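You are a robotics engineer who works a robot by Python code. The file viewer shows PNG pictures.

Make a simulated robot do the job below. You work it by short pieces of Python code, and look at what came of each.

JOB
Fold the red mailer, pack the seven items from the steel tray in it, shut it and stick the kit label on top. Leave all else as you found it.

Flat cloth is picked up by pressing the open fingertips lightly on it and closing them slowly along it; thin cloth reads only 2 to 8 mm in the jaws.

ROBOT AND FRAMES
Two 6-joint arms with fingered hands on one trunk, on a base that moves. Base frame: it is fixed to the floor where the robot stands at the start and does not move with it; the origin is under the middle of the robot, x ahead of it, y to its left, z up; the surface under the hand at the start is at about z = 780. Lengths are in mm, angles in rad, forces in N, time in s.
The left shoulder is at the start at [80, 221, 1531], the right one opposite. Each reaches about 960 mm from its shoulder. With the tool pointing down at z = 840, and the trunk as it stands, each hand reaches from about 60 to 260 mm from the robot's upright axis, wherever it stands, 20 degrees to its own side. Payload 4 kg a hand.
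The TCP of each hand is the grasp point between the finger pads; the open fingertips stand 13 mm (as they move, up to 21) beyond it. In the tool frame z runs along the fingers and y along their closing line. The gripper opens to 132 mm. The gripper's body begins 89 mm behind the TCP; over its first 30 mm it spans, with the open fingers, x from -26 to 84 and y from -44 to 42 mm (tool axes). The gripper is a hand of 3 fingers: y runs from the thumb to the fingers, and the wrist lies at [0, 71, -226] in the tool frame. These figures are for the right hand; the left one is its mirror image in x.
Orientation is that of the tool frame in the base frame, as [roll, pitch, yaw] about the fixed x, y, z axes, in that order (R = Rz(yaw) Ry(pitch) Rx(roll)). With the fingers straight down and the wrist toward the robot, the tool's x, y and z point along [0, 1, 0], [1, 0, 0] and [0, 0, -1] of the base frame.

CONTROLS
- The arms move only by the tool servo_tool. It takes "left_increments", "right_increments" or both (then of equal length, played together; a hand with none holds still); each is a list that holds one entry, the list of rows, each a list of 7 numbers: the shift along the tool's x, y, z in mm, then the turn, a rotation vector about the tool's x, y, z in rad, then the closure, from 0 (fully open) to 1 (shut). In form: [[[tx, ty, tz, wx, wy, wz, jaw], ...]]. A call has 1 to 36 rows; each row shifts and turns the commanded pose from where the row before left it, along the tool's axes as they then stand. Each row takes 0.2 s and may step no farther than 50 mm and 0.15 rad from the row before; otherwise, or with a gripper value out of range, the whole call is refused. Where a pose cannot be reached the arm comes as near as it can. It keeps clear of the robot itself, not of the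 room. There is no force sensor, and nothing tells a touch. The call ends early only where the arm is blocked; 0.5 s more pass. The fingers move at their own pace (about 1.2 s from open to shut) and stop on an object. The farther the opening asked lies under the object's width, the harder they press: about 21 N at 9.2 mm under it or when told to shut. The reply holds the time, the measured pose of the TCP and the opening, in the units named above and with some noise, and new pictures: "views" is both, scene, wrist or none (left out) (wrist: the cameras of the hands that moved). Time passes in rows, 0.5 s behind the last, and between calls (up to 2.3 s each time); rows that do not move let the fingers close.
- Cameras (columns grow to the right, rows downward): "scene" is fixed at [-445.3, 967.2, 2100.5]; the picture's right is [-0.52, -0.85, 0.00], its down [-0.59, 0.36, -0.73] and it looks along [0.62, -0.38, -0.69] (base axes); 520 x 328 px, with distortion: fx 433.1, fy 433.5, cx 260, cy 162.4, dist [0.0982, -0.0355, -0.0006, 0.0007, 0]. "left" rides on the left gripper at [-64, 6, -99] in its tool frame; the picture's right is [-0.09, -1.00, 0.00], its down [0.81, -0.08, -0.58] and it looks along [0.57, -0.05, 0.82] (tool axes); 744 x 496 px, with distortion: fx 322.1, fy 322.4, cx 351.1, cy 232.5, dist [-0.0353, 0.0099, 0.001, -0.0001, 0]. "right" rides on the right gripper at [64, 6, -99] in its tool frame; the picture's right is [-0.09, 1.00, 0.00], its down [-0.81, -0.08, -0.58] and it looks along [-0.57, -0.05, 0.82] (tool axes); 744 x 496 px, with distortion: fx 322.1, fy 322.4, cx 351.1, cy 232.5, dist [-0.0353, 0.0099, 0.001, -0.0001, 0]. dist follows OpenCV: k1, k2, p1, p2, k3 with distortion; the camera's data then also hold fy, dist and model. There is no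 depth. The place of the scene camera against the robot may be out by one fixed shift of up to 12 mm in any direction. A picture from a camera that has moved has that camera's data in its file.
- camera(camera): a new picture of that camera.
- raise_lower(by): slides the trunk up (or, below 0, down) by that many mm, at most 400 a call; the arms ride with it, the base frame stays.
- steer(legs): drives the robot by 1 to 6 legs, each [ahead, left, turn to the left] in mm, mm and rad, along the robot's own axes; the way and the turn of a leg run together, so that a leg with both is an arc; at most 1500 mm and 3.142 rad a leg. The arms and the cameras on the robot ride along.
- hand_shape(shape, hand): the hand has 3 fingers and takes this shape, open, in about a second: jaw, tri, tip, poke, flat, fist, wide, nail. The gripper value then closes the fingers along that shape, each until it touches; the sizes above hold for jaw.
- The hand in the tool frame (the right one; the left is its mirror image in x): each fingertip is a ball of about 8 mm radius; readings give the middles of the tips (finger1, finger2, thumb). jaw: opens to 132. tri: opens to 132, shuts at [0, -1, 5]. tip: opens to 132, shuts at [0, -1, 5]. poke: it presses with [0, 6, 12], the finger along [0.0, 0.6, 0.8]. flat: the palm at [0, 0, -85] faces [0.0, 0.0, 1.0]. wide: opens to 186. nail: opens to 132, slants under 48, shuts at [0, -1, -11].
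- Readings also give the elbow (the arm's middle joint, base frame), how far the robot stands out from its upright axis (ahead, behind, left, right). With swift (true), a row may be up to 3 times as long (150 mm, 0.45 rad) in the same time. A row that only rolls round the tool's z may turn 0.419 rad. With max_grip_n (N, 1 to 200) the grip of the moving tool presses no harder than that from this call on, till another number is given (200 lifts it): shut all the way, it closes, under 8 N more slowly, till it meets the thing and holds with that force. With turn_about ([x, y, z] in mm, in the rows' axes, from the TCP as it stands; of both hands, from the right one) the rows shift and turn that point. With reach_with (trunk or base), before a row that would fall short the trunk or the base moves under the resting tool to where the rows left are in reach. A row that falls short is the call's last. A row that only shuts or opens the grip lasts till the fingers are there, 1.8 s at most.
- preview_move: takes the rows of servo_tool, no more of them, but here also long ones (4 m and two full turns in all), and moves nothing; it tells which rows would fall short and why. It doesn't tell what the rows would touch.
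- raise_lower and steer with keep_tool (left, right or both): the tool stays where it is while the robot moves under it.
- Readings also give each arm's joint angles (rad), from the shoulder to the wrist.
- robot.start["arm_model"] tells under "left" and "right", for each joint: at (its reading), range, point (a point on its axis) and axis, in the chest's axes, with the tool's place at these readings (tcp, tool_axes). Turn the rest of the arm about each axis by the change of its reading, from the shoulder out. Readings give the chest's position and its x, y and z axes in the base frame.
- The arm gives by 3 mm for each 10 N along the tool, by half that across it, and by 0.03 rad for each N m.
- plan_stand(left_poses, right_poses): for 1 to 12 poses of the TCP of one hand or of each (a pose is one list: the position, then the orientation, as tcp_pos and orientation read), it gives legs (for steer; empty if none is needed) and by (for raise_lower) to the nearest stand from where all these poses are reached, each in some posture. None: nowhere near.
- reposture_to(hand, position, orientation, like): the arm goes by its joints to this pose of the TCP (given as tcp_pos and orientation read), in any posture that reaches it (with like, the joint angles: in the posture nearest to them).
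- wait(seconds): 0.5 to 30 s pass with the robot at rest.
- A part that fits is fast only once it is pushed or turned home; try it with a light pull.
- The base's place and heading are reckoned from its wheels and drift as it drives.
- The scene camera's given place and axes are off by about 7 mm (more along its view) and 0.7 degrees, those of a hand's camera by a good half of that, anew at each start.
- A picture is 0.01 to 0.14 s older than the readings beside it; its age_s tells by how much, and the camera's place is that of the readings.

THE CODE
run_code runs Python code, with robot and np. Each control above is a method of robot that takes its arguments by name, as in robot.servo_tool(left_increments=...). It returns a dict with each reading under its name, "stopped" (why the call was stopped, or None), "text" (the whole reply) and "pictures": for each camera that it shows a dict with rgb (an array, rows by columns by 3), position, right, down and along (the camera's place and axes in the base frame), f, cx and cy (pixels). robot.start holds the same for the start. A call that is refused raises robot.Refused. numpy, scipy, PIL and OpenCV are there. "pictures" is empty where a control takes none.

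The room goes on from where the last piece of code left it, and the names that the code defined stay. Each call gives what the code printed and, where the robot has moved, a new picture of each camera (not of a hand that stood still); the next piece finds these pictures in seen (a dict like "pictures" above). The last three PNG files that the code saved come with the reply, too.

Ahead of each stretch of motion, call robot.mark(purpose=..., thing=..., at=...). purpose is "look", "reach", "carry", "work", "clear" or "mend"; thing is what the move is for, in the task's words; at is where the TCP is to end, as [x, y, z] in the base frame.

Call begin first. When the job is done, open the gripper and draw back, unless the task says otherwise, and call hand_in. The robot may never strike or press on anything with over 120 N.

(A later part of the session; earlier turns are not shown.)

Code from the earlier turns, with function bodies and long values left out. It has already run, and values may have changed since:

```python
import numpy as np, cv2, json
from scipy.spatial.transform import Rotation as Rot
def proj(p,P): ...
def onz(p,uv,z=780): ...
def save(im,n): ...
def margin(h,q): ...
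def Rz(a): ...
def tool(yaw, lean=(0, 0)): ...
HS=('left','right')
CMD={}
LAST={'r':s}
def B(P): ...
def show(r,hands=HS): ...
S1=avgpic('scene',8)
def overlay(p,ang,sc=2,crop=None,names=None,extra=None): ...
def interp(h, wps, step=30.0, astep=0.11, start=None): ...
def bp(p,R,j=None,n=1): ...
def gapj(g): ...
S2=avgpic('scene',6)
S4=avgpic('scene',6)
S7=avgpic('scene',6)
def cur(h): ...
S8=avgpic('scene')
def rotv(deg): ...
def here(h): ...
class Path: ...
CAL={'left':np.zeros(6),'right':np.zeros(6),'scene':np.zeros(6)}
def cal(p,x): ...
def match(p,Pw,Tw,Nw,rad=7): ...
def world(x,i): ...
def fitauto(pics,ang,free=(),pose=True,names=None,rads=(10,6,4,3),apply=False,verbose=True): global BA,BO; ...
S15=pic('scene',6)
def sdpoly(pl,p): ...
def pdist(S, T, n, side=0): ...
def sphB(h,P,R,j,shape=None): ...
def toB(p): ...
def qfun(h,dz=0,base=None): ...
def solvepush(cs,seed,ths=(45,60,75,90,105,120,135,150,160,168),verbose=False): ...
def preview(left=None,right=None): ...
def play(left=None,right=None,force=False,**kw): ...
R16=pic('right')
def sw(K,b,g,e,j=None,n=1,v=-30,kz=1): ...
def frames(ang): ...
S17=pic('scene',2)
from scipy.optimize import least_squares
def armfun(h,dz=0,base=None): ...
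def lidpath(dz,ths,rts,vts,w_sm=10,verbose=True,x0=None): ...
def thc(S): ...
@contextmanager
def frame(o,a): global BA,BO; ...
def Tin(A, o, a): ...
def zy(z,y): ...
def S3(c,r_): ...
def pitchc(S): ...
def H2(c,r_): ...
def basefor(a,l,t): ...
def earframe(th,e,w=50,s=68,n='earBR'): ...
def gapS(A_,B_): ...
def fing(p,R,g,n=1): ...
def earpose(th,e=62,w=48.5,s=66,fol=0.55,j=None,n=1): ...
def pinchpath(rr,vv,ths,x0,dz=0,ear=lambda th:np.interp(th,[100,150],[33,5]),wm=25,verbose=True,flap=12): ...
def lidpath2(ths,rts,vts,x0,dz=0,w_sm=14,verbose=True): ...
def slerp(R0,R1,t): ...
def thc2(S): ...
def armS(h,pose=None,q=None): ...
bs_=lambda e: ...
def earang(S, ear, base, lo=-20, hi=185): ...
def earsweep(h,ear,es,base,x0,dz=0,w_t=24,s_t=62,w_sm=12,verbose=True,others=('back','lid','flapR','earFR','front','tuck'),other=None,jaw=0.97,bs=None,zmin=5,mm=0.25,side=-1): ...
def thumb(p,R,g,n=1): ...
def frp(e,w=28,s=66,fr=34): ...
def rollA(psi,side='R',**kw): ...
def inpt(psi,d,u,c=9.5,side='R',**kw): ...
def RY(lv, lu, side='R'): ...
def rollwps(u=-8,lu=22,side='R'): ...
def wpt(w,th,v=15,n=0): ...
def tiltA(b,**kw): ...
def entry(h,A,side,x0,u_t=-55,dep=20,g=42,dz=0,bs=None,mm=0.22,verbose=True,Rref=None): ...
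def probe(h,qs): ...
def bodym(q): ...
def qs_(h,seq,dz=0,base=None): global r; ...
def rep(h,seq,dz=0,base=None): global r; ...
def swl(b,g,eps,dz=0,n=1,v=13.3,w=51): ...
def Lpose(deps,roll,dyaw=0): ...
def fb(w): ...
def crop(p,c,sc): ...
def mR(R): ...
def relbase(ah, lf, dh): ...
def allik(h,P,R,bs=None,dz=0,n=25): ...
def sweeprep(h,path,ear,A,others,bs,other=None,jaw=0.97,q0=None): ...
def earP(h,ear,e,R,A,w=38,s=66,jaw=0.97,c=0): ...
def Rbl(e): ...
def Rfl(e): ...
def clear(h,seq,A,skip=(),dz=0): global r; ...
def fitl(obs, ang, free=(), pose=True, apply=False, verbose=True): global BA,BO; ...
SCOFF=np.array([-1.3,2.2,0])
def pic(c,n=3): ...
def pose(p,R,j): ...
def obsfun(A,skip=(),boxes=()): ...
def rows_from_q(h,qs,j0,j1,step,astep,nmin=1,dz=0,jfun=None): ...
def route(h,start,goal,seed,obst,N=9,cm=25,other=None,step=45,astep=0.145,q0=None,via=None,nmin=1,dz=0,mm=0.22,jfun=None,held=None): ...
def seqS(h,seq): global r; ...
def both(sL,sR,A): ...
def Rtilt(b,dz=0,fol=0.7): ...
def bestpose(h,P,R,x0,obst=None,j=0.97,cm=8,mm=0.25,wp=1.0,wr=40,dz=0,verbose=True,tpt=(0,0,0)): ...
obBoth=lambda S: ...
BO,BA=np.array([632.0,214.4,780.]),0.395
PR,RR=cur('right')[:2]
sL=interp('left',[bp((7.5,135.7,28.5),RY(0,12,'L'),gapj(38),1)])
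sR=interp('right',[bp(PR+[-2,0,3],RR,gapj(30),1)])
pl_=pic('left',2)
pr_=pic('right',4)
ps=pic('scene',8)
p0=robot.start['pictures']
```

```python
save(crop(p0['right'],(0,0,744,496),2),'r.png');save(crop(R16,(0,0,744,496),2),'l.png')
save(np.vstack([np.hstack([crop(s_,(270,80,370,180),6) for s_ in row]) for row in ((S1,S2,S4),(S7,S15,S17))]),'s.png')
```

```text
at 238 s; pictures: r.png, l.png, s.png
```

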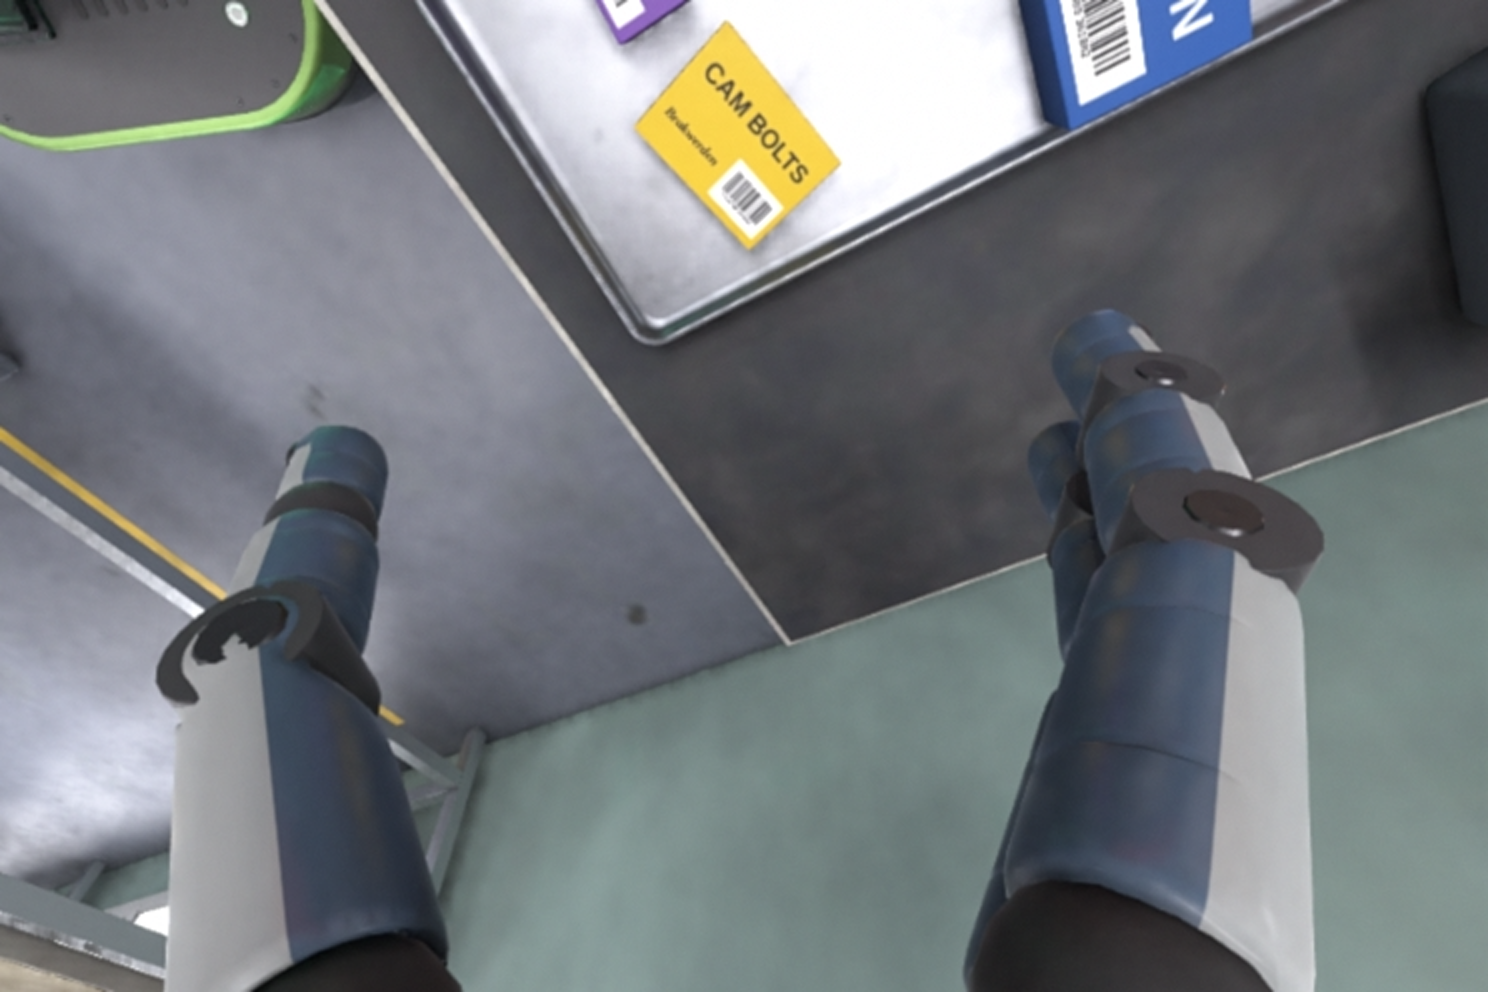

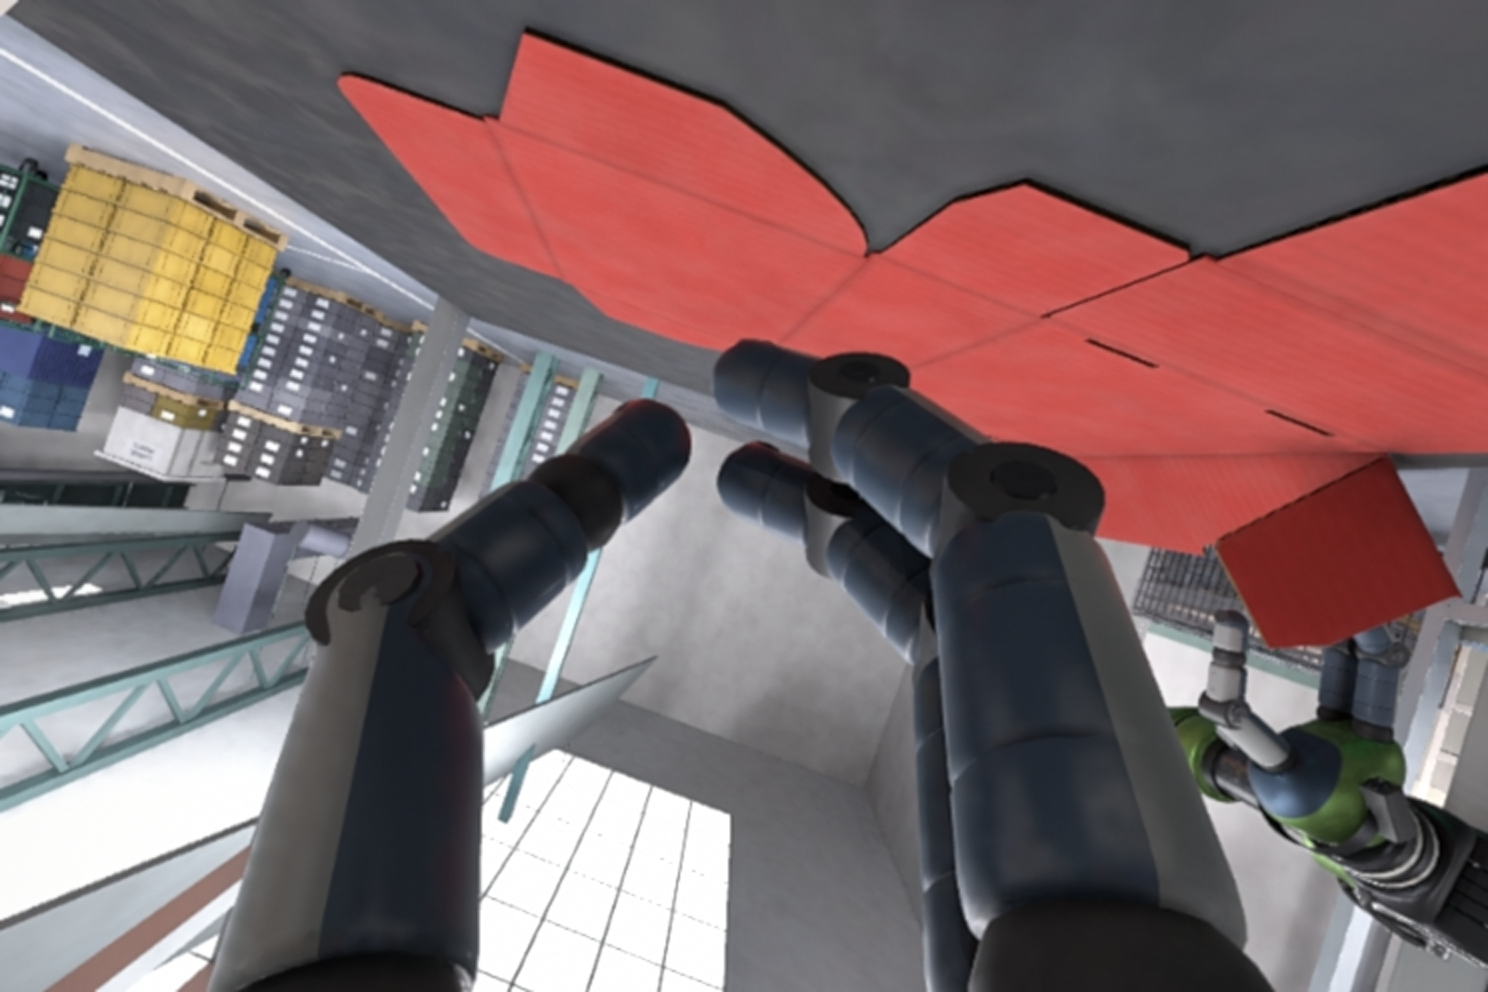

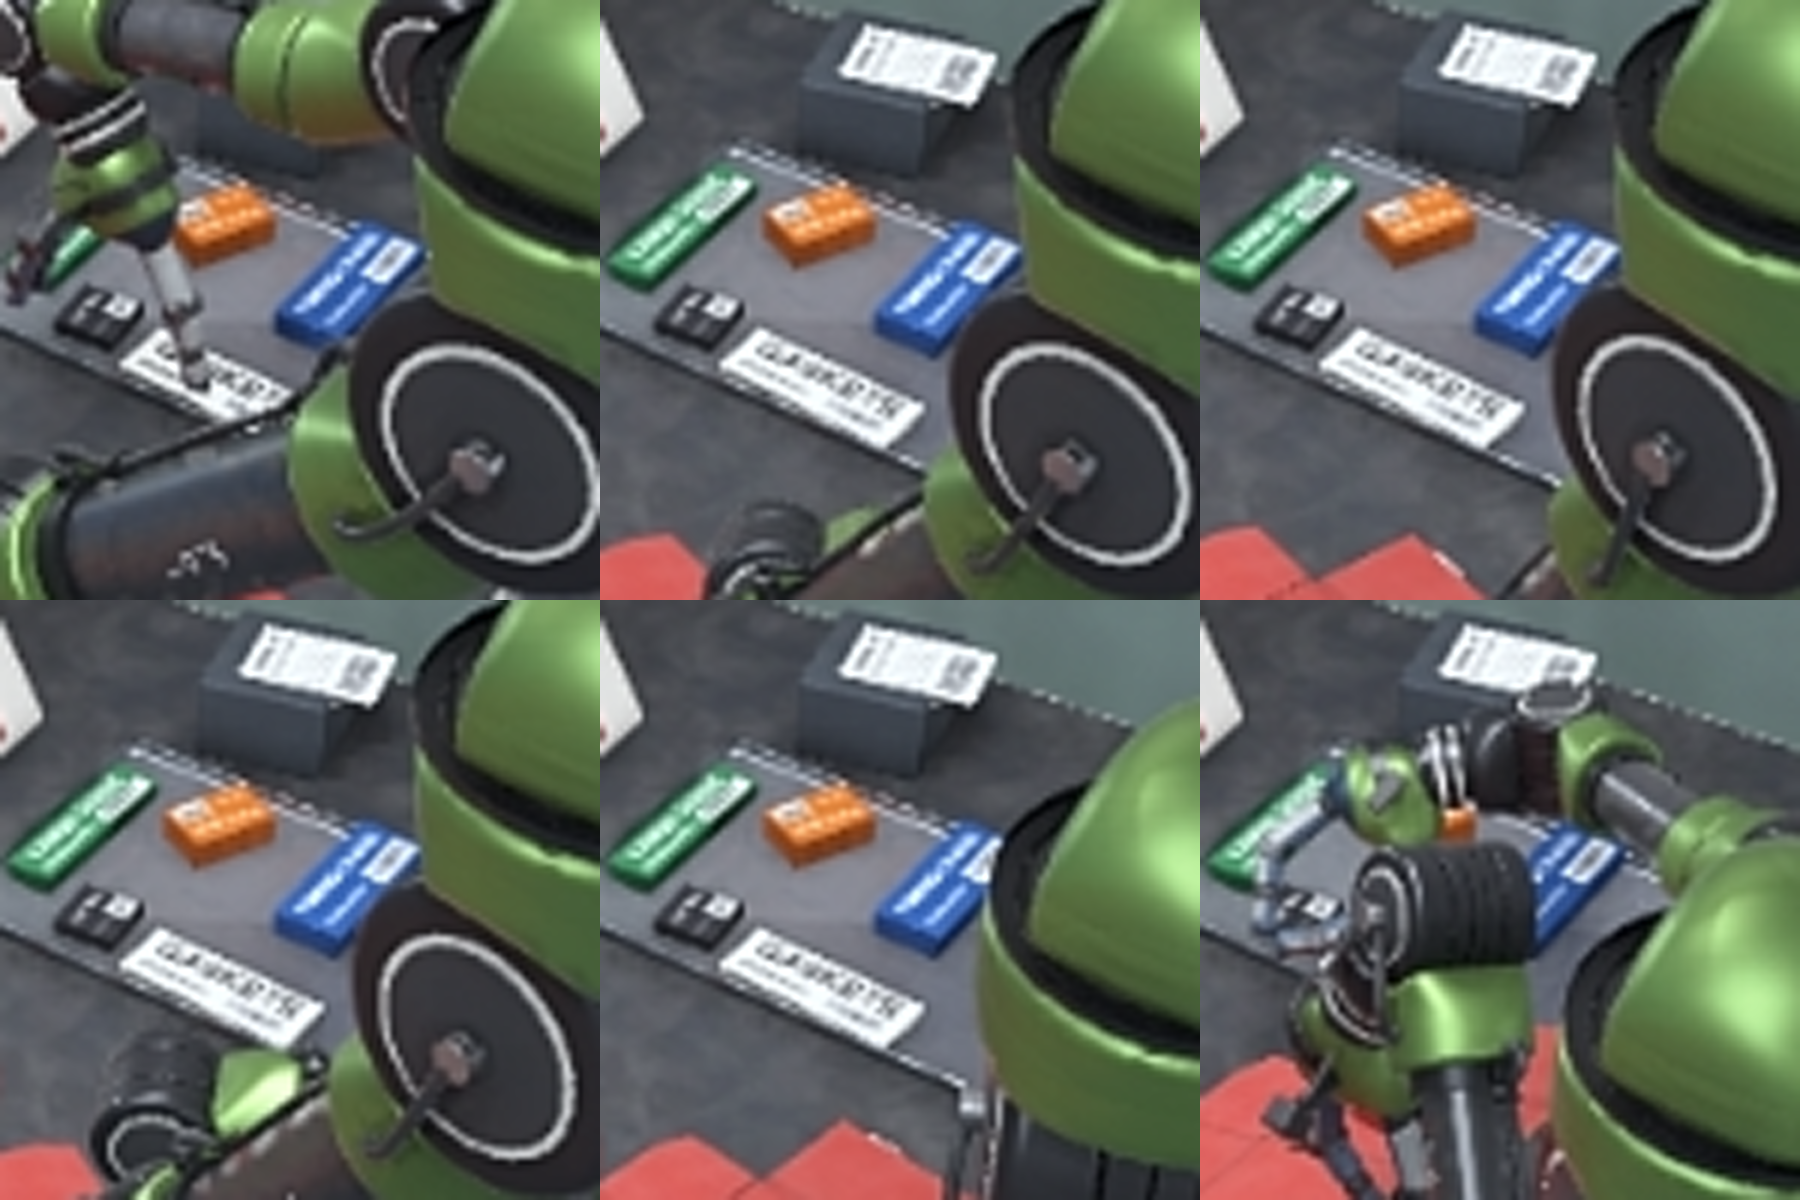

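```python
avg=np.median(np.array([s_['rgb'] for s_ in (S2,S4,S7,S8,S15)]).astype(float),axis=0).astype(np.uint8)
SA=dict(ps);SA['rgb']=avg
def grid(p,c,sc,st=5):
    im=crop(p,c,sc).copy()
    for x in range((c[0]//st+1)*st,c[2],st):
        X=int((x-c[0]+0.5)*sc);cv2.line(im,(X,0),(X,8),(255,255,0),1);cv2.putText(im,str(x),(X-12,20),0,0.4,(255,255,0),1)
    for y in range((c[1]//st+1)*st,c[3],st):
        Y=int((y-c[1]+0.5)*sc);cv2.line(im,(0,Y),(8,Y),(255,255,0),1);cv2.putText(im,str(y),(10,Y+4),0,0.4,(255,255,0),1)
    return im
save(grid(SA,(265,78,345,160),16),'s.png')
S0c=dict(ps);S0c['rgb']=p0['scene']['rgb'];save(grid(S0c,(325,120,385,175),16),'l.png')
```

```text
at 238 s; pictures: s.png, l.png
```

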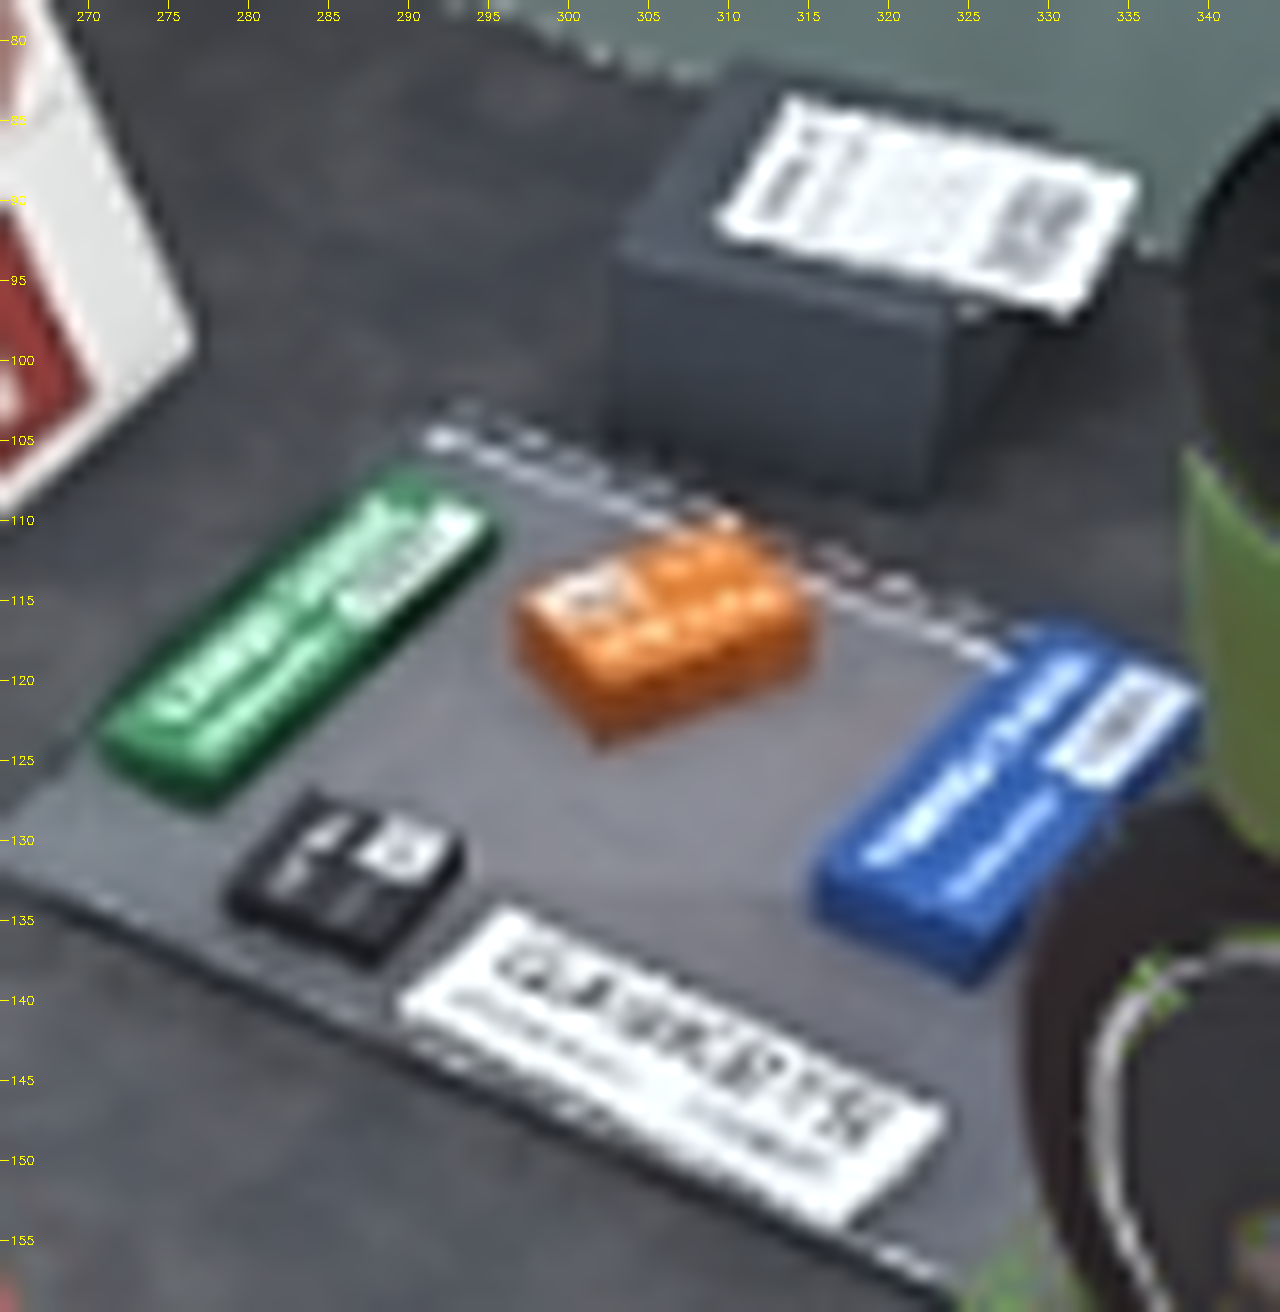

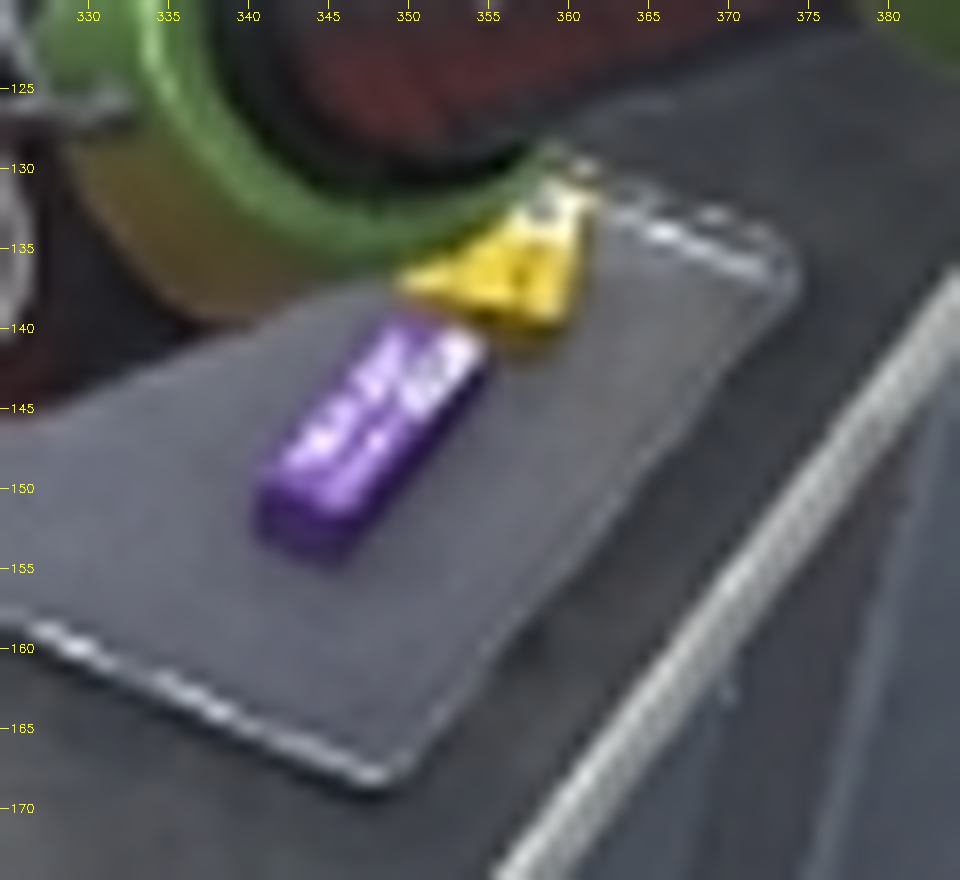

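```python
ZT=783.
def corners(b,z0=None):
    x,y,a,L,Wd,H=b[:6];z0=(b[6] if len(b)>6 else ZT) if z0 is None else z0
    c=np.array([[sl*L/2,sw*Wd/2,0] for sl,sw in((1,1),(1,-1),(-1,-1),(-1,1))])@Rz(a).T+[x,y,z0]
    return np.r_[c+[0,0,H],c]
def fitbox(obs,b0,prior=(0,0,0,0,0,0.02),z0=None,verbose=True):
    # obs: (pic,px,top?,weight)
    b=np.array(b0,float)
    for it in range(3):
        idx=[int(np.linalg.norm(proj(p,corners(b,z0)[(0 if t else 4):(4 if t else 8)])-px,axis=1).argmin())+(0 if t else 4) for p,px,t,w in obs]
        def res(x):
            C=corners(x,z0);return np.concatenate([(proj(p,C[i])[0]-px)*w for (p,px,t,w),i in zip(obs,idx)]+[(x-b0)*prior])
        so=least_squares(res,b,loss='soft_l1');b=so.x
    if verbose: print(np.r_[b[:2].round(1),round(np.degrees(b[2]-BA),1),b[3:].round(1)],'box',B([b[0],b[1],780])[:2].round(),'res',np.abs(so.fun[:-6]).max().round(1))
    return b
def guess(p,pts,H):
    P=np.array([np.ravel(onz(p,np.array(q,float),ZT+H)) for q in pts]);c=P.mean(0);e1=P[1]-P[0];e2=P[2]-P[1]
    if np.linalg.norm(e1)<np.linalg.norm(e2): e1,e2=e2,e1
    return np.array([c[0],c[1],np.arctan2(e1[1],e1[0]),np.linalg.norm(e1),np.linalg.norm(e2),H])
def px16(c0,pts): return [np.array([x/16+c0[0]-0.5,y/16+c0[1]-0.5]) for x,y in pts]
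R0c=cal(p0['right'],CAL['right']);R0c['position']=R0c['position']+SCOFF
IT={};OBS={}
for n,c0,top,bot,H in (('guide',(265,78),[(92,735),(395,462),(500,510),(210,785)],[(210,815),(100,765)],15),
    ('tens',(265,78),[(512,595),(728,515),(818,600),(600,682)],[(600,752),(815,665),(512,660)],35),
    ('chain',(265,78),[(812,878),(1052,612),(1212,690),(975,945)],[(970,992),(812,922)],25),
    ('seal',(265,78),[(222,885),(312,785),(468,830),(378,935)],[(372,972),(222,920)],18),
    ('gask',(265,78),[(392,1005),(505,900),(952,1108),(840,1232)],[],7),
    ('sealant',(325,120),[(255,492),(400,305),(492,340),(342,522)],[(338,568),(252,535)],24)):
    t=px16(c0,top);OBS[n]=[(ps,q,1,1) for q in t]+[(ps,q,0,1) for q in px16(c0,bot)]
    if n=='chain': OBS[n]+=[(R0c,np.array(H2(1070,130)),1,0.5),(R0c,np.array(H2(1252,38)),1,0.5)]
    if n=='sealant': OBS[n]+=[(R0c,np.array(H2(620,45)),1,0.5)]
    print(n,end=' ');IT[n]=fitbox(OBS[n],guess(ps,t,H),prior=(0,0,0,0,0,0.3 if n=='gask' else 0.01))
t=[np.array(H2(*q)) for q in [(727,22),(841,163),(750,250),(636,127)]]
OBS['bolts']=[(R0c,q,1,0.5) for q in t]+[(ps,q,1,1) for q in px16((325,120),[(398,283),(568,322),(605,200)])]
print('bolts',end=' ');IT['bolts']=fitbox(OBS['bolts'],guess(R0c,t,25))
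t=px16((265,78),[(618,245),(952,312),(1070,127),(740,60)])
ob_=[(ps,t[0],1,1),(ps,t[1],1,1),(ps,t[3],1,1)]+[(ps,q,0,1) for q in px16((265,78),[(925,505),(605,435)])]
print('block',end=' ');BLK=fitbox(ob_,guess(ps,t,90),z0=780)
LB=np.array([np.ravel(onz(ps,q,780+BLK[5]+1)) for q in px16((265,78),[(790,90),(1142,178),(1072,322),(712,228)])]);print(LB.round(),[B(p).round() for p in LB],np.linalg.norm(np.diff(np.r_[LB,LB[:1]],axis=0),axis=1).round())
```

```text
guide [941.7 -27.5 -89.3 166.9  40.5  11.5] box [ 193. -342.] res 0.3
tens [ 878.5 -117.2 -114.    79.5   48.9   25.4] box [ 100. -401.] res 0.3
chain [ 757.7 -154.8  -89.   141.5   56.9   23. ] box [ -26. -389.] res 0.8
seal [839.1  27.5 -83.9  56.4  50.1  13.1] box [ 119. -252.] res 0.4
gask [ 722.1   -5.4 -181.9  152.4   60.7    7. ] box [  -1. -238.] res 0.4
sealant [ 603.3 -147.5  -88.5   89.4   26.5   20.8] box [-166. -323.] res 0.5
bolts [ 646.4 -227.7  -73.3   59.6   44.5   18. ] box [-157. -414.] res 1.3
block [ 977.5 -252.1  -76.9  112.   105.4   72.4] box [ 139. -564.] res 0.4
[[1027. -270.  853.]
 [ 930. -334.  853.]
 [ 880. -267.  853.]
 [ 978. -203.  853.]] [array([ 179., -599.,   73.]), array([  64., -621.,   73.]), array([  44., -540.,   73.]), array([ 159., -518.,   73.])] [117.  84. 118.  83.]
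at 238 s; pictures: none, as the robot has not moved
```

```python
r=LAST['r']
def mq(h,q): 
    m=margin(h,q);m[2]=min(m[2],q[3]-0.25);return min(m.min(),bodym(q))
def scan(h,P,R,dz=0,bs=None,q6=None):
    f,inv=armfun(h,dz,bs);best=(-1,None)
    for s6 in ((-2.6,-1.3,0,1.3,2.6) if q6 is None else (q6,)):
        q,e=inv(np.array(P,float),R,[0,0.1,0,1.5,0,-1.5,s6])
        if e<2e-3 and mq(h,q)>best[0]: best=(mq(h,q),q)
    return best
for n,b in IT.items():
    c=B([b[0],b[1],797]);ya=np.degrees(b[2]-BA)+90;ya=(ya+90)%180-90
    opts=[ya,ya+180] if n!='seal' else [ya,ya+180,ya-90]
    if n=='gask': opts=[-92]
    for yaw in opts:
        out=[]
        for dz in (0,100,190):
            for up in (0,110):
                m,q=scan('right',c+[0,0,up],tool(yaw),dz);out.append('%.2f'%m+('(%.1f)'%q[6] if q is not None and up==0 else ''))
        print(n,round(yaw),out)
for P in ((0,70,16),(0,0,20),(30,-70,25),(-50,-70,25)):
    for lu in (0,12):
        print(P,lu,['%.2f'%scan('right',np.array(P)+[0,0,up],RY(0,lu),dz)[0] for dz in (0,100,190) for up in (0,110)])
```

```text
guide 1 ['-1.00', '-1.00', '-1.00', '-1.00', '-1.00', '-1.00']
guide 181 ['0.32(2.7)', '0.22', '-1.00', '0.31', '-1.00', '0.21']
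tens -24 ['-1.00', '-1.00', '-1.00', '-1.00', '-1.00', '-1.00']
tens 156 ['-1.00', '-1.00', '-1.00', '-1.00', '-1.00', '-1.00']
chain 1 ['-1.00', '-1.00', '0.13(-0.5)', '-1.00', '-1.00', '0.05']
chain 181 ['0.42(2.4)', '0.44', '0.46(2.3)', '0.42', '0.59(2.0)', '0.45']
seal 6 ['-1.00', '-1.00', '-1.00', '-1.00', '-1.00', '-1.00']
seal 186 ['0.24(2.8)', '0.16', '0.36(2.6)', '0.23', '-1.00', '0.33']
seal -84 ['0.24(1.2)', '-1.00', '-1.00', '0.21', '-1.00', '0.24']
gask -92 ['0.15(1.4)', '-1.00', '0.39(1.2)', '0.13', '0.41(1.0)', '0.34']
sealant 2 ['-1.00', '-1.00', '-1.00', '-1.00', '0.27(-0.4)', '-1.00']
sealant 182 ['0.02(2.3)', '0.07', '0.07(2.1)', '0.02', '0.17(1.9)', '0.05']
bolts 17 ['-1.00', '-1.00', '0.18(-0.9)', '-1.00', '0.46(-0.8)', '0.13']
bolts 197 ['0.27(1.9)', '0.26', '0.30(1.7)', '0.27', '0.41(1.5)', '0.29']
(0, 70, 16) 0 ['0.60', '0.35', '0.84', '0.58', '0.31', '0.79']
(0, 70, 16) 12 ['0.77', '0.50', '1.01', '0.74', '0.57', '0.96']
(0, 0, 20) 0 ['0.48', '0.24', '0.72', '0.46', '0.51', '0.67']
(0, 0, 20) 12 ['0.65', '0.40', '0.89', '0.63', '0.71', '0.84']
(30, -70, 25) 0 ['0.37', '0.14', '0.61', '0.35', '0.42', '0.56']
(30, -70, 25) 12 ['0.53', '0.28', '0.76', '0.51', '0.65', '0.71']
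(-50, -70, 25) 0 ['0.36', '0.11', '0.58', '0.33', '0.80', '0.53']
(-50, -70, 25) 12 ['0.53', '0.28', '0.76', '0.51', '0.94', '0.71']
at 238 s; pictures: none, as the robot has not moved
```

```python
def GR(yaw,lean=12):
    # closing line level at heading yaw (box frame), tips leaned toward the tool's +x
    return tool(yaw)@Rot.from_rotvec([0,np.radians(lean),0]).as_matrix()
print(GR(-90,12).round(2),RY(0,12).round(2))
for n,yaws in (('guide',[-179]),('tens',[-204,-196,-114]),('chain',[-179]),('seal',[-174,-84]),('gask',[-92]),('sealant',[-178]),('bolts',[-163])):
    b=IT[n];c=B([b[0],b[1],797])
    for yaw in yaws:
        for ln in (0,12,24):
            out=[]
            for dz in (0,60,120):
                for up in (0,100):
                    m,q=scan('right',c+[0,0,up],GR(yaw,ln),dz,q6=2.0);out.append('%.2f'%m+('(%.1f)'%q[6] if q is not None and up==0 else ''))
            print(n,yaw,ln,out)
```

```text
[[ 0.98  0.    0.21]
 [ 0.   -1.    0.  ]
 [ 0.21  0.   -0.98]] [[ 0.98  0.    0.21]
 [ 0.   -1.    0.  ]
 [ 0.21  0.   -0.98]]
guide -179 0 ['0.33(2.7)', '0.23', '0.40(2.6)', '0.28', '-1.00', '0.36']
guide -179 12 ['0.21(2.8)', '0.20', '0.22(2.8)', '0.21', '-1.00', '0.21']
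guide -179 24 ['0.06(2.9)', '0.16', '-1.00', '0.11', '-1.00', '0.03']
tens -204 0 ['-1.00', '-1.00', '-1.00', '-1.00', '-1.00', '-1.00']
tens -204 12 ['-1.00', '-1.00', '-1.00', '-1.00', '-1.00', '-1.00']
tens -204 24 ['-1.00', '-1.00', '-1.00', '-1.00', '-1.00', '-1.00']
tens -196 0 ['0.09(2.9)', '0.05', '0.13(2.9)', '0.07', '0.21(2.8)', '0.10']
tens -196 12 ['-1.00', '0.02', '-1.00', '0.00', '-1.00', '-1.00']
tens -196 24 ['-1.00', '-1.00', '-1.00', '-1.00', '-1.00', '-1.00']
tens -114 0 ['0.41(1.4)', '0.18', '0.33(1.2)', '0.31', '-1.00', '0.47']
tens -114 12 ['0.50(1.3)', '0.28', '0.65(1.2)', '0.41', '0.21(0.9)', '0.54']
tens -114 24 ['0.63(1.2)', '0.42', '0.71(1.0)', '0.54', '0.50(0.8)', '0.67']
chain -179 0 ['0.42(2.4)', '0.46', '0.43(2.3)', '0.43', '0.48(2.2)', '0.42']
chain -179 12 ['0.35(2.5)', '0.40', '0.37(2.4)', '0.36', '0.41(2.3)', '0.35']
chain -179 24 ['0.30(2.6)', '0.33', '0.32(2.6)', '0.30', '0.37(2.6)', '0.30']
seal -174 0 ['0.24(2.8)', '0.17', '0.30(2.7)', '0.21', '0.40(2.6)', '0.26']
seal -174 12 ['0.14(2.9)', '0.15', '0.14(2.9)', '0.15', '0.13(2.9)', '0.14']
seal -174 24 ['0.02(3.0)', '0.12', '-1.00', '0.06', '-1.00', '-1.00']
seal -84 0 ['0.24(1.2)', '0.01', '0.42(1.1)', '0.14', '-1.00', '0.29']
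seal -84 12 ['0.31(1.1)', '0.10', '0.46(1.0)', '0.22', '0.29(0.8)', '0.36']
seal -84 24 ['0.41(1.0)', '0.22', '0.55(0.8)', '0.33', '0.51(0.6)', '0.46']
gask -92 0 ['0.15(1.4)', '-1.00', '0.29(1.3)', '0.07', '0.45(1.2)', '0.20']
gask -92 12 ['0.28(1.2)', '0.07', '0.41(1.1)', '0.19', '0.48(1.0)', '0.32']
gask -92 24 ['0.31(1.1)', '0.22', '0.33(0.9)', '0.31', '0.38(0.8)', '0.31']
sealant -178 0 ['0.02(2.3)', '0.06', '0.04(2.2)', '0.03', '0.08(2.0)', '0.03']
sealant -178 12 ['-0.06(2.3)', '-0.04', '-0.04(2.3)', '-0.06', '0.01(2.2)', '-0.06']
sealant -178 24 ['-0.12(2.6)', '-0.12', '-0.09(2.6)', '-0.13', '-0.03(2.6)', '-0.11']
bolts -163 0 ['0.27(1.9)', '0.28', '0.28(1.8)', '0.28', '0.32(1.7)', '0.27']
bolts -163 12 ['0.15(1.8)', '0.19', '0.17(1.7)', '0.16', '0.21(1.5)', '0.15']
bolts -163 24 ['0.04(1.7)', '0.06', '0.07(1.5)', '0.04', '0.12(1.4)', '0.05']
at 238 s; pictures: none, as the robot has not moved
```

```python
robot.mark(purpose='clear',thing='red mailer',at=(CMD['right'][0]+[0,0,65]).round().tolist())
r=robot.raise_lower(by=65)
for h in HS: CMD[h]=(CMD[h][0]+[0,0,65],CMD[h][1])
show(r)
AC=dict(outR=90,stripR=90,inR=90,outL=90,stripL=90,inL=90,earFR=90,earBR=90,earFL=90,earBL=90,front=85,back=85,lid=0)
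ps=pic('scene',4);pl_=pic('left',3);pr_=pic('right',3)
AC=fitauto([ps,pl_,pr_],AC,free=('front','back','lid'),rads=(8,6,4,3))
save(overlay(pl_,AC,2),'l.png');save(overlay(pr_,AC,2),'r.png')
```

```text
t 239.0 stopped None chest [171.4, 85.8, 1454.4] base [171.3, 84.9, 0.368]
left box [  6.3 135.2  92.1] err [-1.2 -0.5 -1.4] rerr [ 0.003 -0.003 -0.004] gap 37.3 marg [1.69 1.08 0.77 2.21 0.61 1.31]
   tips tool [[-12.1, 25.8, 5.2], [12.4, 26.9, 5.1], [0.5, -28.2, 4.1]] box [[19.3, 160.9, 89.6], [-4.6, 162.1, 84.5], [6.6, 107.0, 87.9]]
right box [-95.1 -19.9 109.9] err [-0.1  0.  -1.1] rerr [-0.     0.001  0.001] gap 28.8 marg [1.27 0.84 0.5  2.44 0.88 0.49]
   tips tool [[11.5, 23.3, 4.8], [-12.3, 23.0, 4.6], [-0.4, -23.9, 3.5]] box [[-118.1, -31.4, 103.9], [-117.8, -7.6, 104.1], [-71.0, -19.5, 107.6]]
fit BO [627.3 213.5 780. ] BA 0.3946 {'front': 89.5, 'back': 83.0, 'lid': 1.4} n [198, 28, 31] med 0.34
at 239 s; pictures: scene, right, left, l.png, r.png
```

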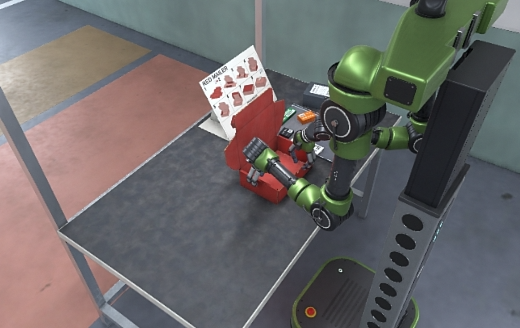

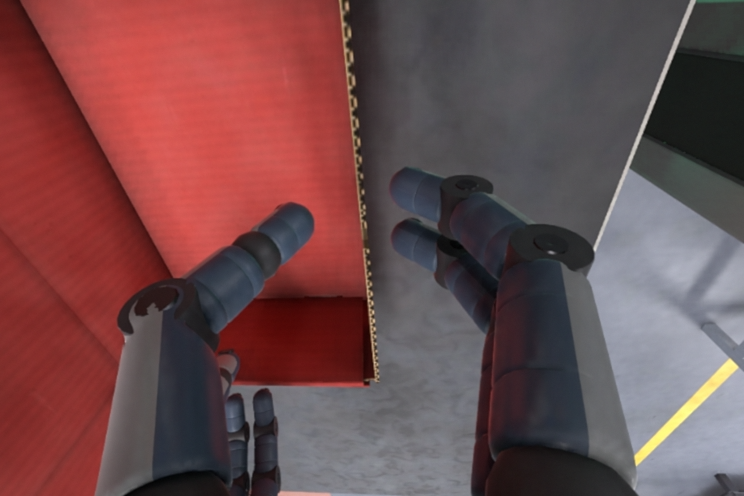

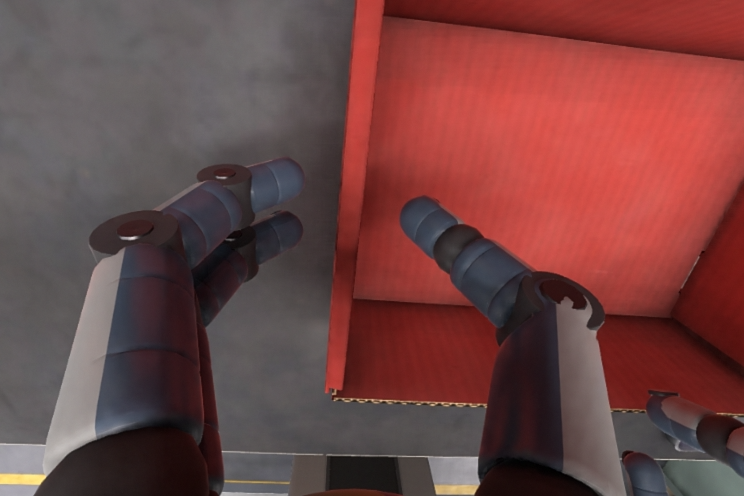

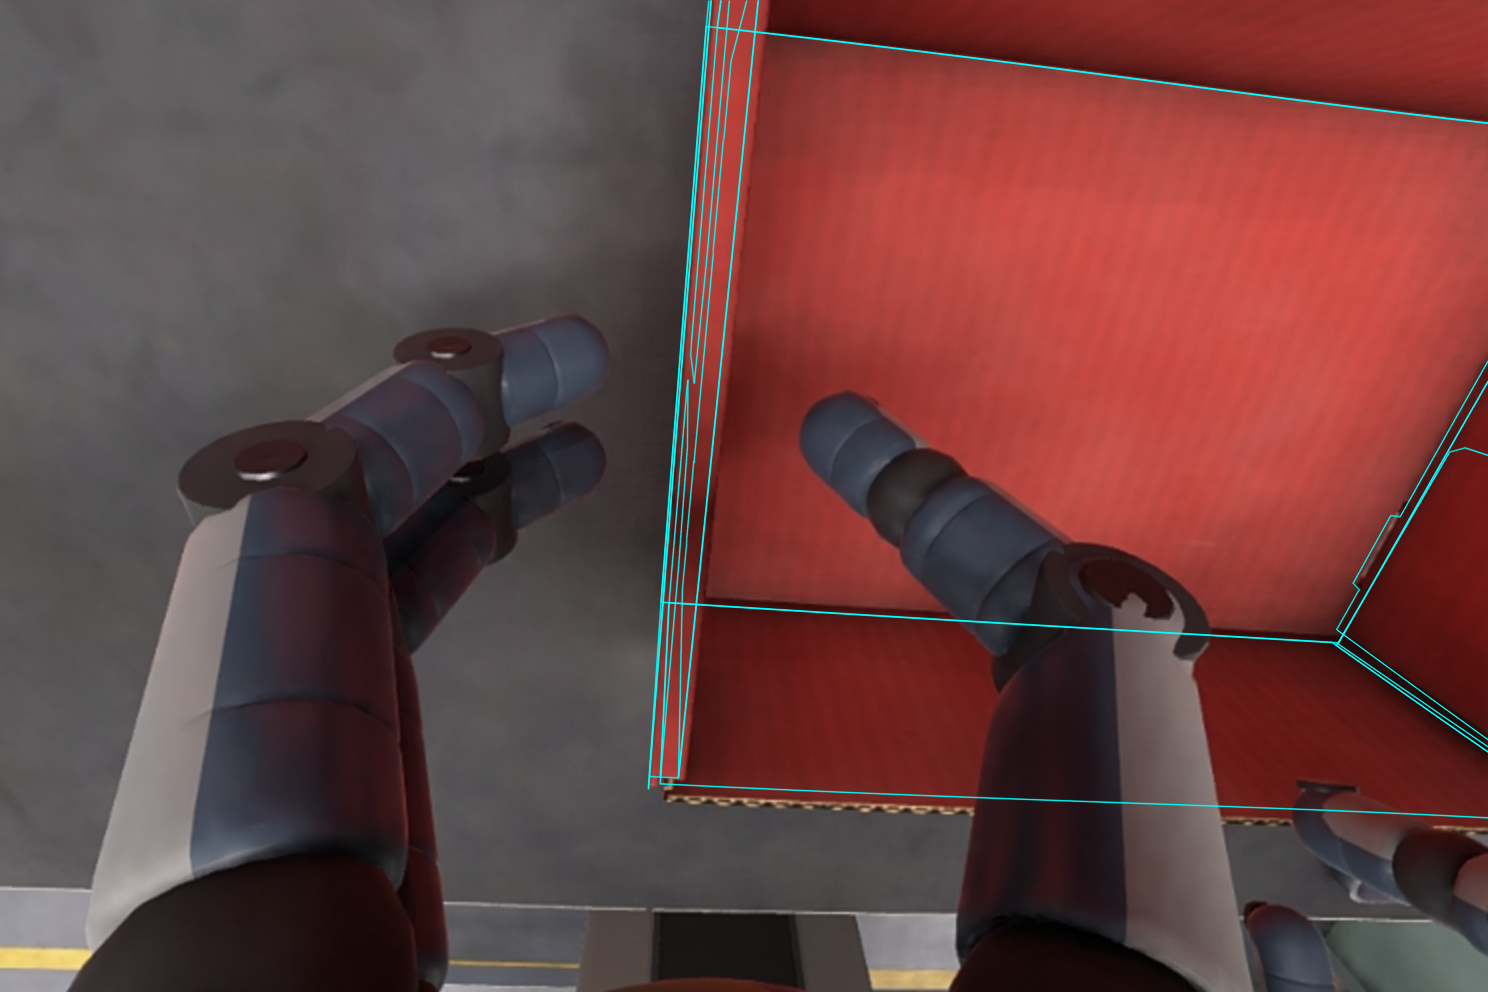

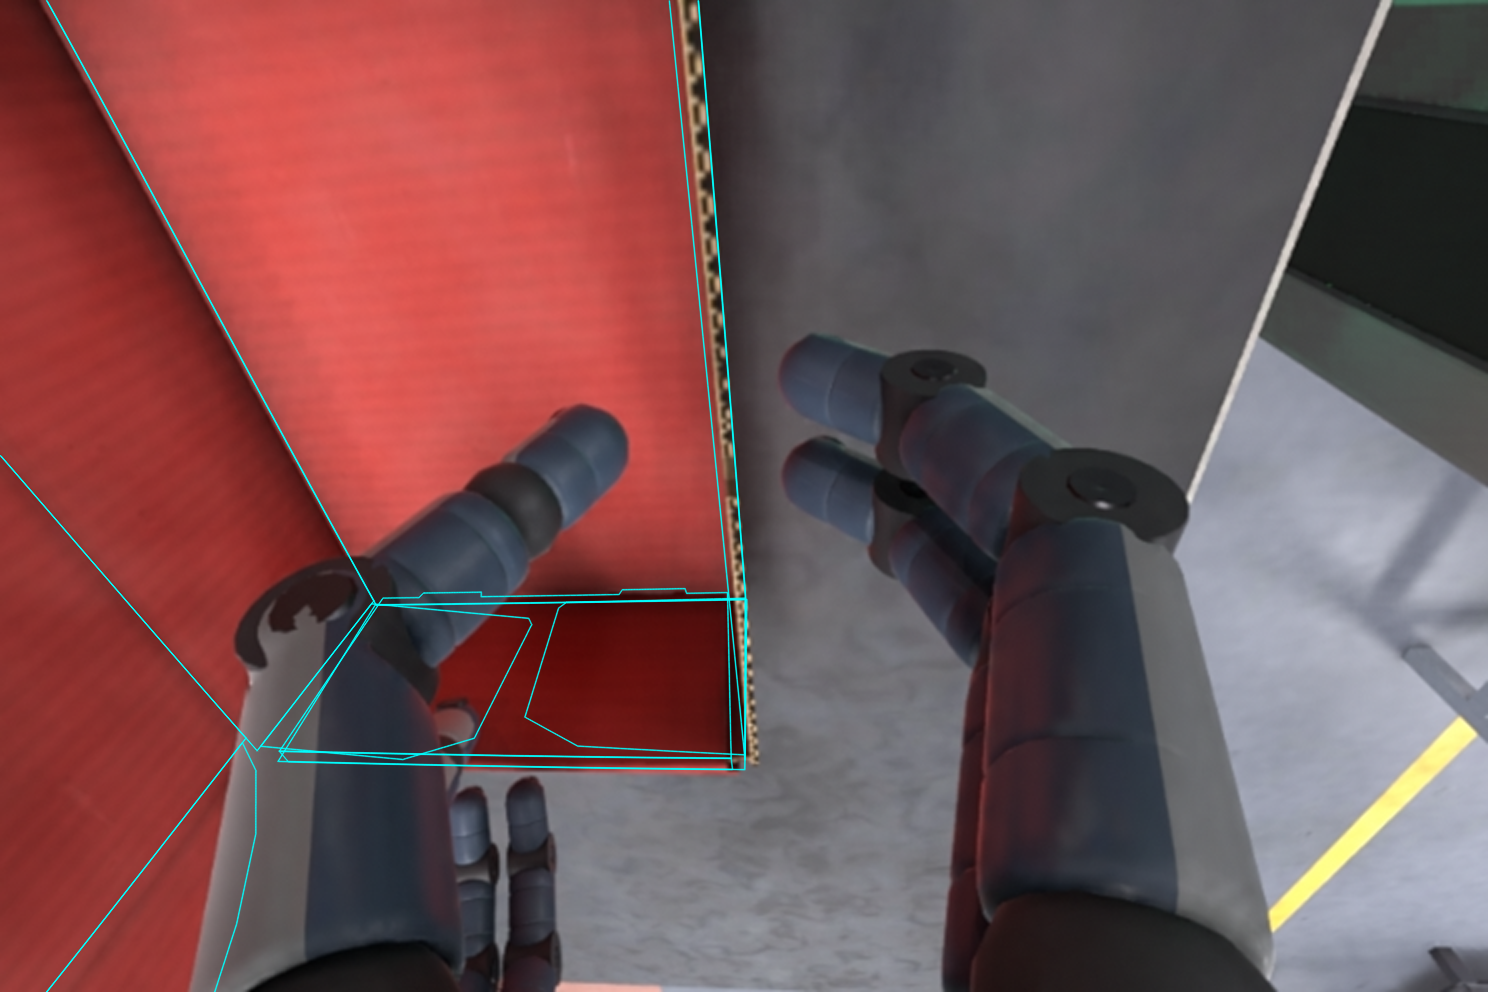

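```python
BO,BA=np.array([631.0,214.0,780.]),0.395
AC.update(front=85,back=84.5,lid=0)
def itembox(b,z0=None): return (B([b[0],b[1],(b[6] if len(b)>6 else ZT if z0 is None else z0)+b[5]/2]),Rz(b[2]-BA),np.array(b[3:6])/2)
def allboxes(skip=()): return [itembox(b) for n,b in IT.items() if n not in skip]+[itembox(BLK,780)]
ob=obsfun(AC,boxes=allboxes())
PL,RL=cur('left')[:2]
sL=interp('left',[bp(PL+[-2,8,24],RL,gapj(38)),bp((-10,195,150),RY(26,16,'L'),gapj(38))],step=30,astep=0.1)
SLw=seqS('left',sL)
gR=fing((5,-133.5,112),RY(0,12),24)
sR=route('right',here('right')[0],gR[:3],[-0.1,-0.05,0,1.9,0.7,-1.6,1.6],ob,N=9,via=[(-70,-50,135),(-30,-100,135)],cm=22,other=lambda x:SLw(min(1,x*5)))
both(sL,sR,AC)
```

```text
left 6 rows; margin 0.37 (row 5, joint 4) body 0.40 (row 5) low 95
right 34 rows; margin 0.38 (row 30, joint 4) body 0.74 (row 15) low 93
0 [  7. 144. 118.] (17, 'stripL', 'th00') | [-93. -21. 113.] (15, 'front', 'f200') 106
1 [  3. 154. 124.] (21, 'stripL', 'th00') | [-92. -22. 116.] (17, 'front', 'f100') 134
2 [ -0. 164. 130.] (30, 'outL', 'th00') | [-90. -23. 119.] (19, 'front', 'f100') 152
3 [ -3. 174. 137.] (39, 'outL', 'th00') | [-88. -24. 121.] (21, 'front', 'f100') 159
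4 [ -7. 185. 144.] (50, 'outL', 'th00') | [-85. -26. 123.] (22, 'front', 'f100') 165
5 [-10. 195. 150.] (62, 'outL', 'th00') | [-83. -27. 124.] (23, 'front', 'f100') 171
6 [-10. 195. 150.] (62, 'outL', 'th00') | [-80. -29. 125.] (25, 'front', 'f100') 169
7 [-10. 195. 150.] (62, 'outL', 'th00') | [-77. -30. 125.] (27, 'front', 'f100') 168
8 [-10. 195. 150.] (62, 'outL', 'th00') | [-74. -32. 126.] (29, 'front', 'f100') 167
9 [-10. 195. 150.] (62, 'outL', 'th00') | [-71. -34. 126.] (33, 'front', 'f100') 167
10 [-10. 195. 150.] (62, 'outL', 'th00') | [-68. -36. 126.] (37, 'front', 'f100') 169
11 [-10. 195. 150.] (62, 'outL', 'th00') | [-64. -39. 127.] (38, 'front', 'th10') 171
12 [-10. 195. 150.] (62, 'outL', 'th00') | [-61. -41. 127.] (36, 'front', 'th11') 174
13 [-10. 195. 150.] (62, 'outL', 'th00') | [-57. -44. 127.] (34, 'front', 'th12') 175
14 [-10. 195. 150.] (62, 'outL', 'th00') | [-53. -46. 127.] (31, 'front', 'th20') 176
15 [-10. 195. 150.] (62, 'outL', 'th00') | [-50. -49. 127.] (28, 'front', 'th20') 177
16 [-10. 195. 150.] (62, 'outL', 'th00') | [-46. -52. 127.] (26, 'front', 'th20') 180
17 [-10. 195. 150.] (62, 'outL', 'th00') | [-42. -56. 127.] (24, 'front', 'th20') 184
18 [-10. 195. 150.] (62, 'outL', 'th00') | [-39. -59. 127.] (24, 'front', 'th20') 188
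19 [-10. 195. 150.] (62, 'outL', 'th00') | [-35. -62. 127.] (24, 'front', 'th20') 193
20 [-10. 195. 150.] (62, 'outL', 'th00') | [-31. -66. 127.] (26, 'front', 'th20') 199
21 [-10. 195. 150.] (62, 'outL', 'th00') | [-27. -69. 127.] (28, 'front', 'th20') 195
22 [-10. 195. 150.] (62, 'outL', 'th00') | [-24. -73. 127.] (31, 'front', 'th20') 191
23 [-10. 195. 150.] (62, 'outL', 'th00') | [-20. -77. 126.] (36, 'front', 'th20') 188
24 [-10. 195. 150.] (62, 'outL', 'th00') | [-17. -80. 126.] (41, 'front', 'th20') 187
25 [-10. 195. 150.] (62, 'outL', 'th00') | [-14. -84. 126.] (39, 'stripR', 'f200') 188
26 [-10. 195. 150.] (62, 'outL', 'th00') | [-11. -88. 126.] (34, 'stripR', 'f200') 191
27 [-10. 195. 150.] (62, 'outL', 'th00') | [ -8. -91. 126.] (30, 'stripR', 'f200') 197
28 [-10. 195. 150.] (62, 'outL', 'th00') | [ -5. -95. 125.] (27, 'stripR', 'f200') 205
29 [-10. 195. 150.] (62, 'outL', 'th00') | [ -3. -98. 125.] (23, 'stripR', 'f200') 207
30 [-10. 195. 150.] (62, 'outL', 'th00') | [  -0. -102.  123.] (19, 'stripR', 'f200') 208
31 [-10. 195. 150.] (62, 'outL', 'th00') | [   1. -106.  121.] (15, 'stripR', 'f200') 210
32 [-10. 195. 150.] (62, 'outL', 'th00') | [   3. -110.  118.] (12, 'stripR', 'f200') 213
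33 [-10. 195. 150.] (62, 'outL', 'th00') | [   4. -114.  117.] (10, 'stripR', 'f200') 217
at 239 s; pictures: none, as the robot has not moved
```

```python
robot.mark(purpose='reach',thing='top of the right wall of the red mailer',at=sR[-1][0].round().tolist())
r=play(left=sL,right=sR)
ps=pic('scene',4);pl_=pic('left',6);pr_=pic('right',3)
def drawbox(im,p,b,sc,c=(0,0),col=(255,0,255),z0=None):
    C=corners(b,z0)
    for i,j in((0,1),(1,2),(2,3),(3,0),(4,5),(5,6),(6,7),(7,4),(0,4),(1,5),(2,6),(3,7)):
        seg=np.linspace(C[i],C[j],12)
        if ((seg-p['position'])@np.array(p['along'])).min()<20: continue
        uv=(proj(p,seg)-c+0.5)*sc-0.5
        if np.abs(uv).max()<6000: cv2.polylines(im,[(uv*16).astype(np.int32)],False,col,1,cv2.LINE_AA,4)
    return im
def ov2(p,A=None,sc=2,names=None):
    im=overlay(p,A,sc,names=names) if A else crop(p,(0,0,p['rgb'].shape[1],p['rgb'].shape[0]),sc)
    for b in IT.values(): drawbox(im,p,b,sc)
    return im
pl_tabs=pl_
save(ov2(pl_,None),'l.png');save(ov2(pr_,AC),'r.png')
```

```text
left rows 6 min margin 0.37 at 5 end 0.37 q [ 0.26 -0.14  0.    1.86  1.19 -1.63  1.44]
right rows 34 min margin 0.38 at 30 end 0.39 q [ 0.03 -0.05  0.    1.84  0.71 -1.62  1.54]
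t 246.4 stopped None chest [171.2, 86.3, 1454.2] base [171.4, 84.8, 0.368]
left box [-10.1 194.8 148.9] err [-0.1 -0.2 -1.1] rerr [ 0.001 -0.005 -0.002] gap 37.2 marg [1.61 1.   0.69 1.67 0.37 1.57]
   tips tool [[-12.1, 25.8, 5.2], [12.4, 26.9, 5.1], [0.5, -28.2, 4.1]] box [[3.1, 217.2, 136.1], [-20.5, 215.3, 129.6], [-9.6, 167.7, 157.6]]
right box [   3.3 -113.9  114.3] err [-0.6 -0.4 -2.6] rerr [ 0.002 -0.001 -0.001] gap 24.2 marg [1.83 1.09 0.7  2.15 0.39 1.47]
   tips tool [[12.1, 19.1, 5.8], [-12.5, 19.7, 4.3], [0.0, -21.2, 4.0]] box [[16.4, -133.0, 111.1], [-8.0, -133.5, 107.4], [4.2, -92.6, 110.4]]
at 246 s; pictures: scene, right, left, l.png, r.png
```

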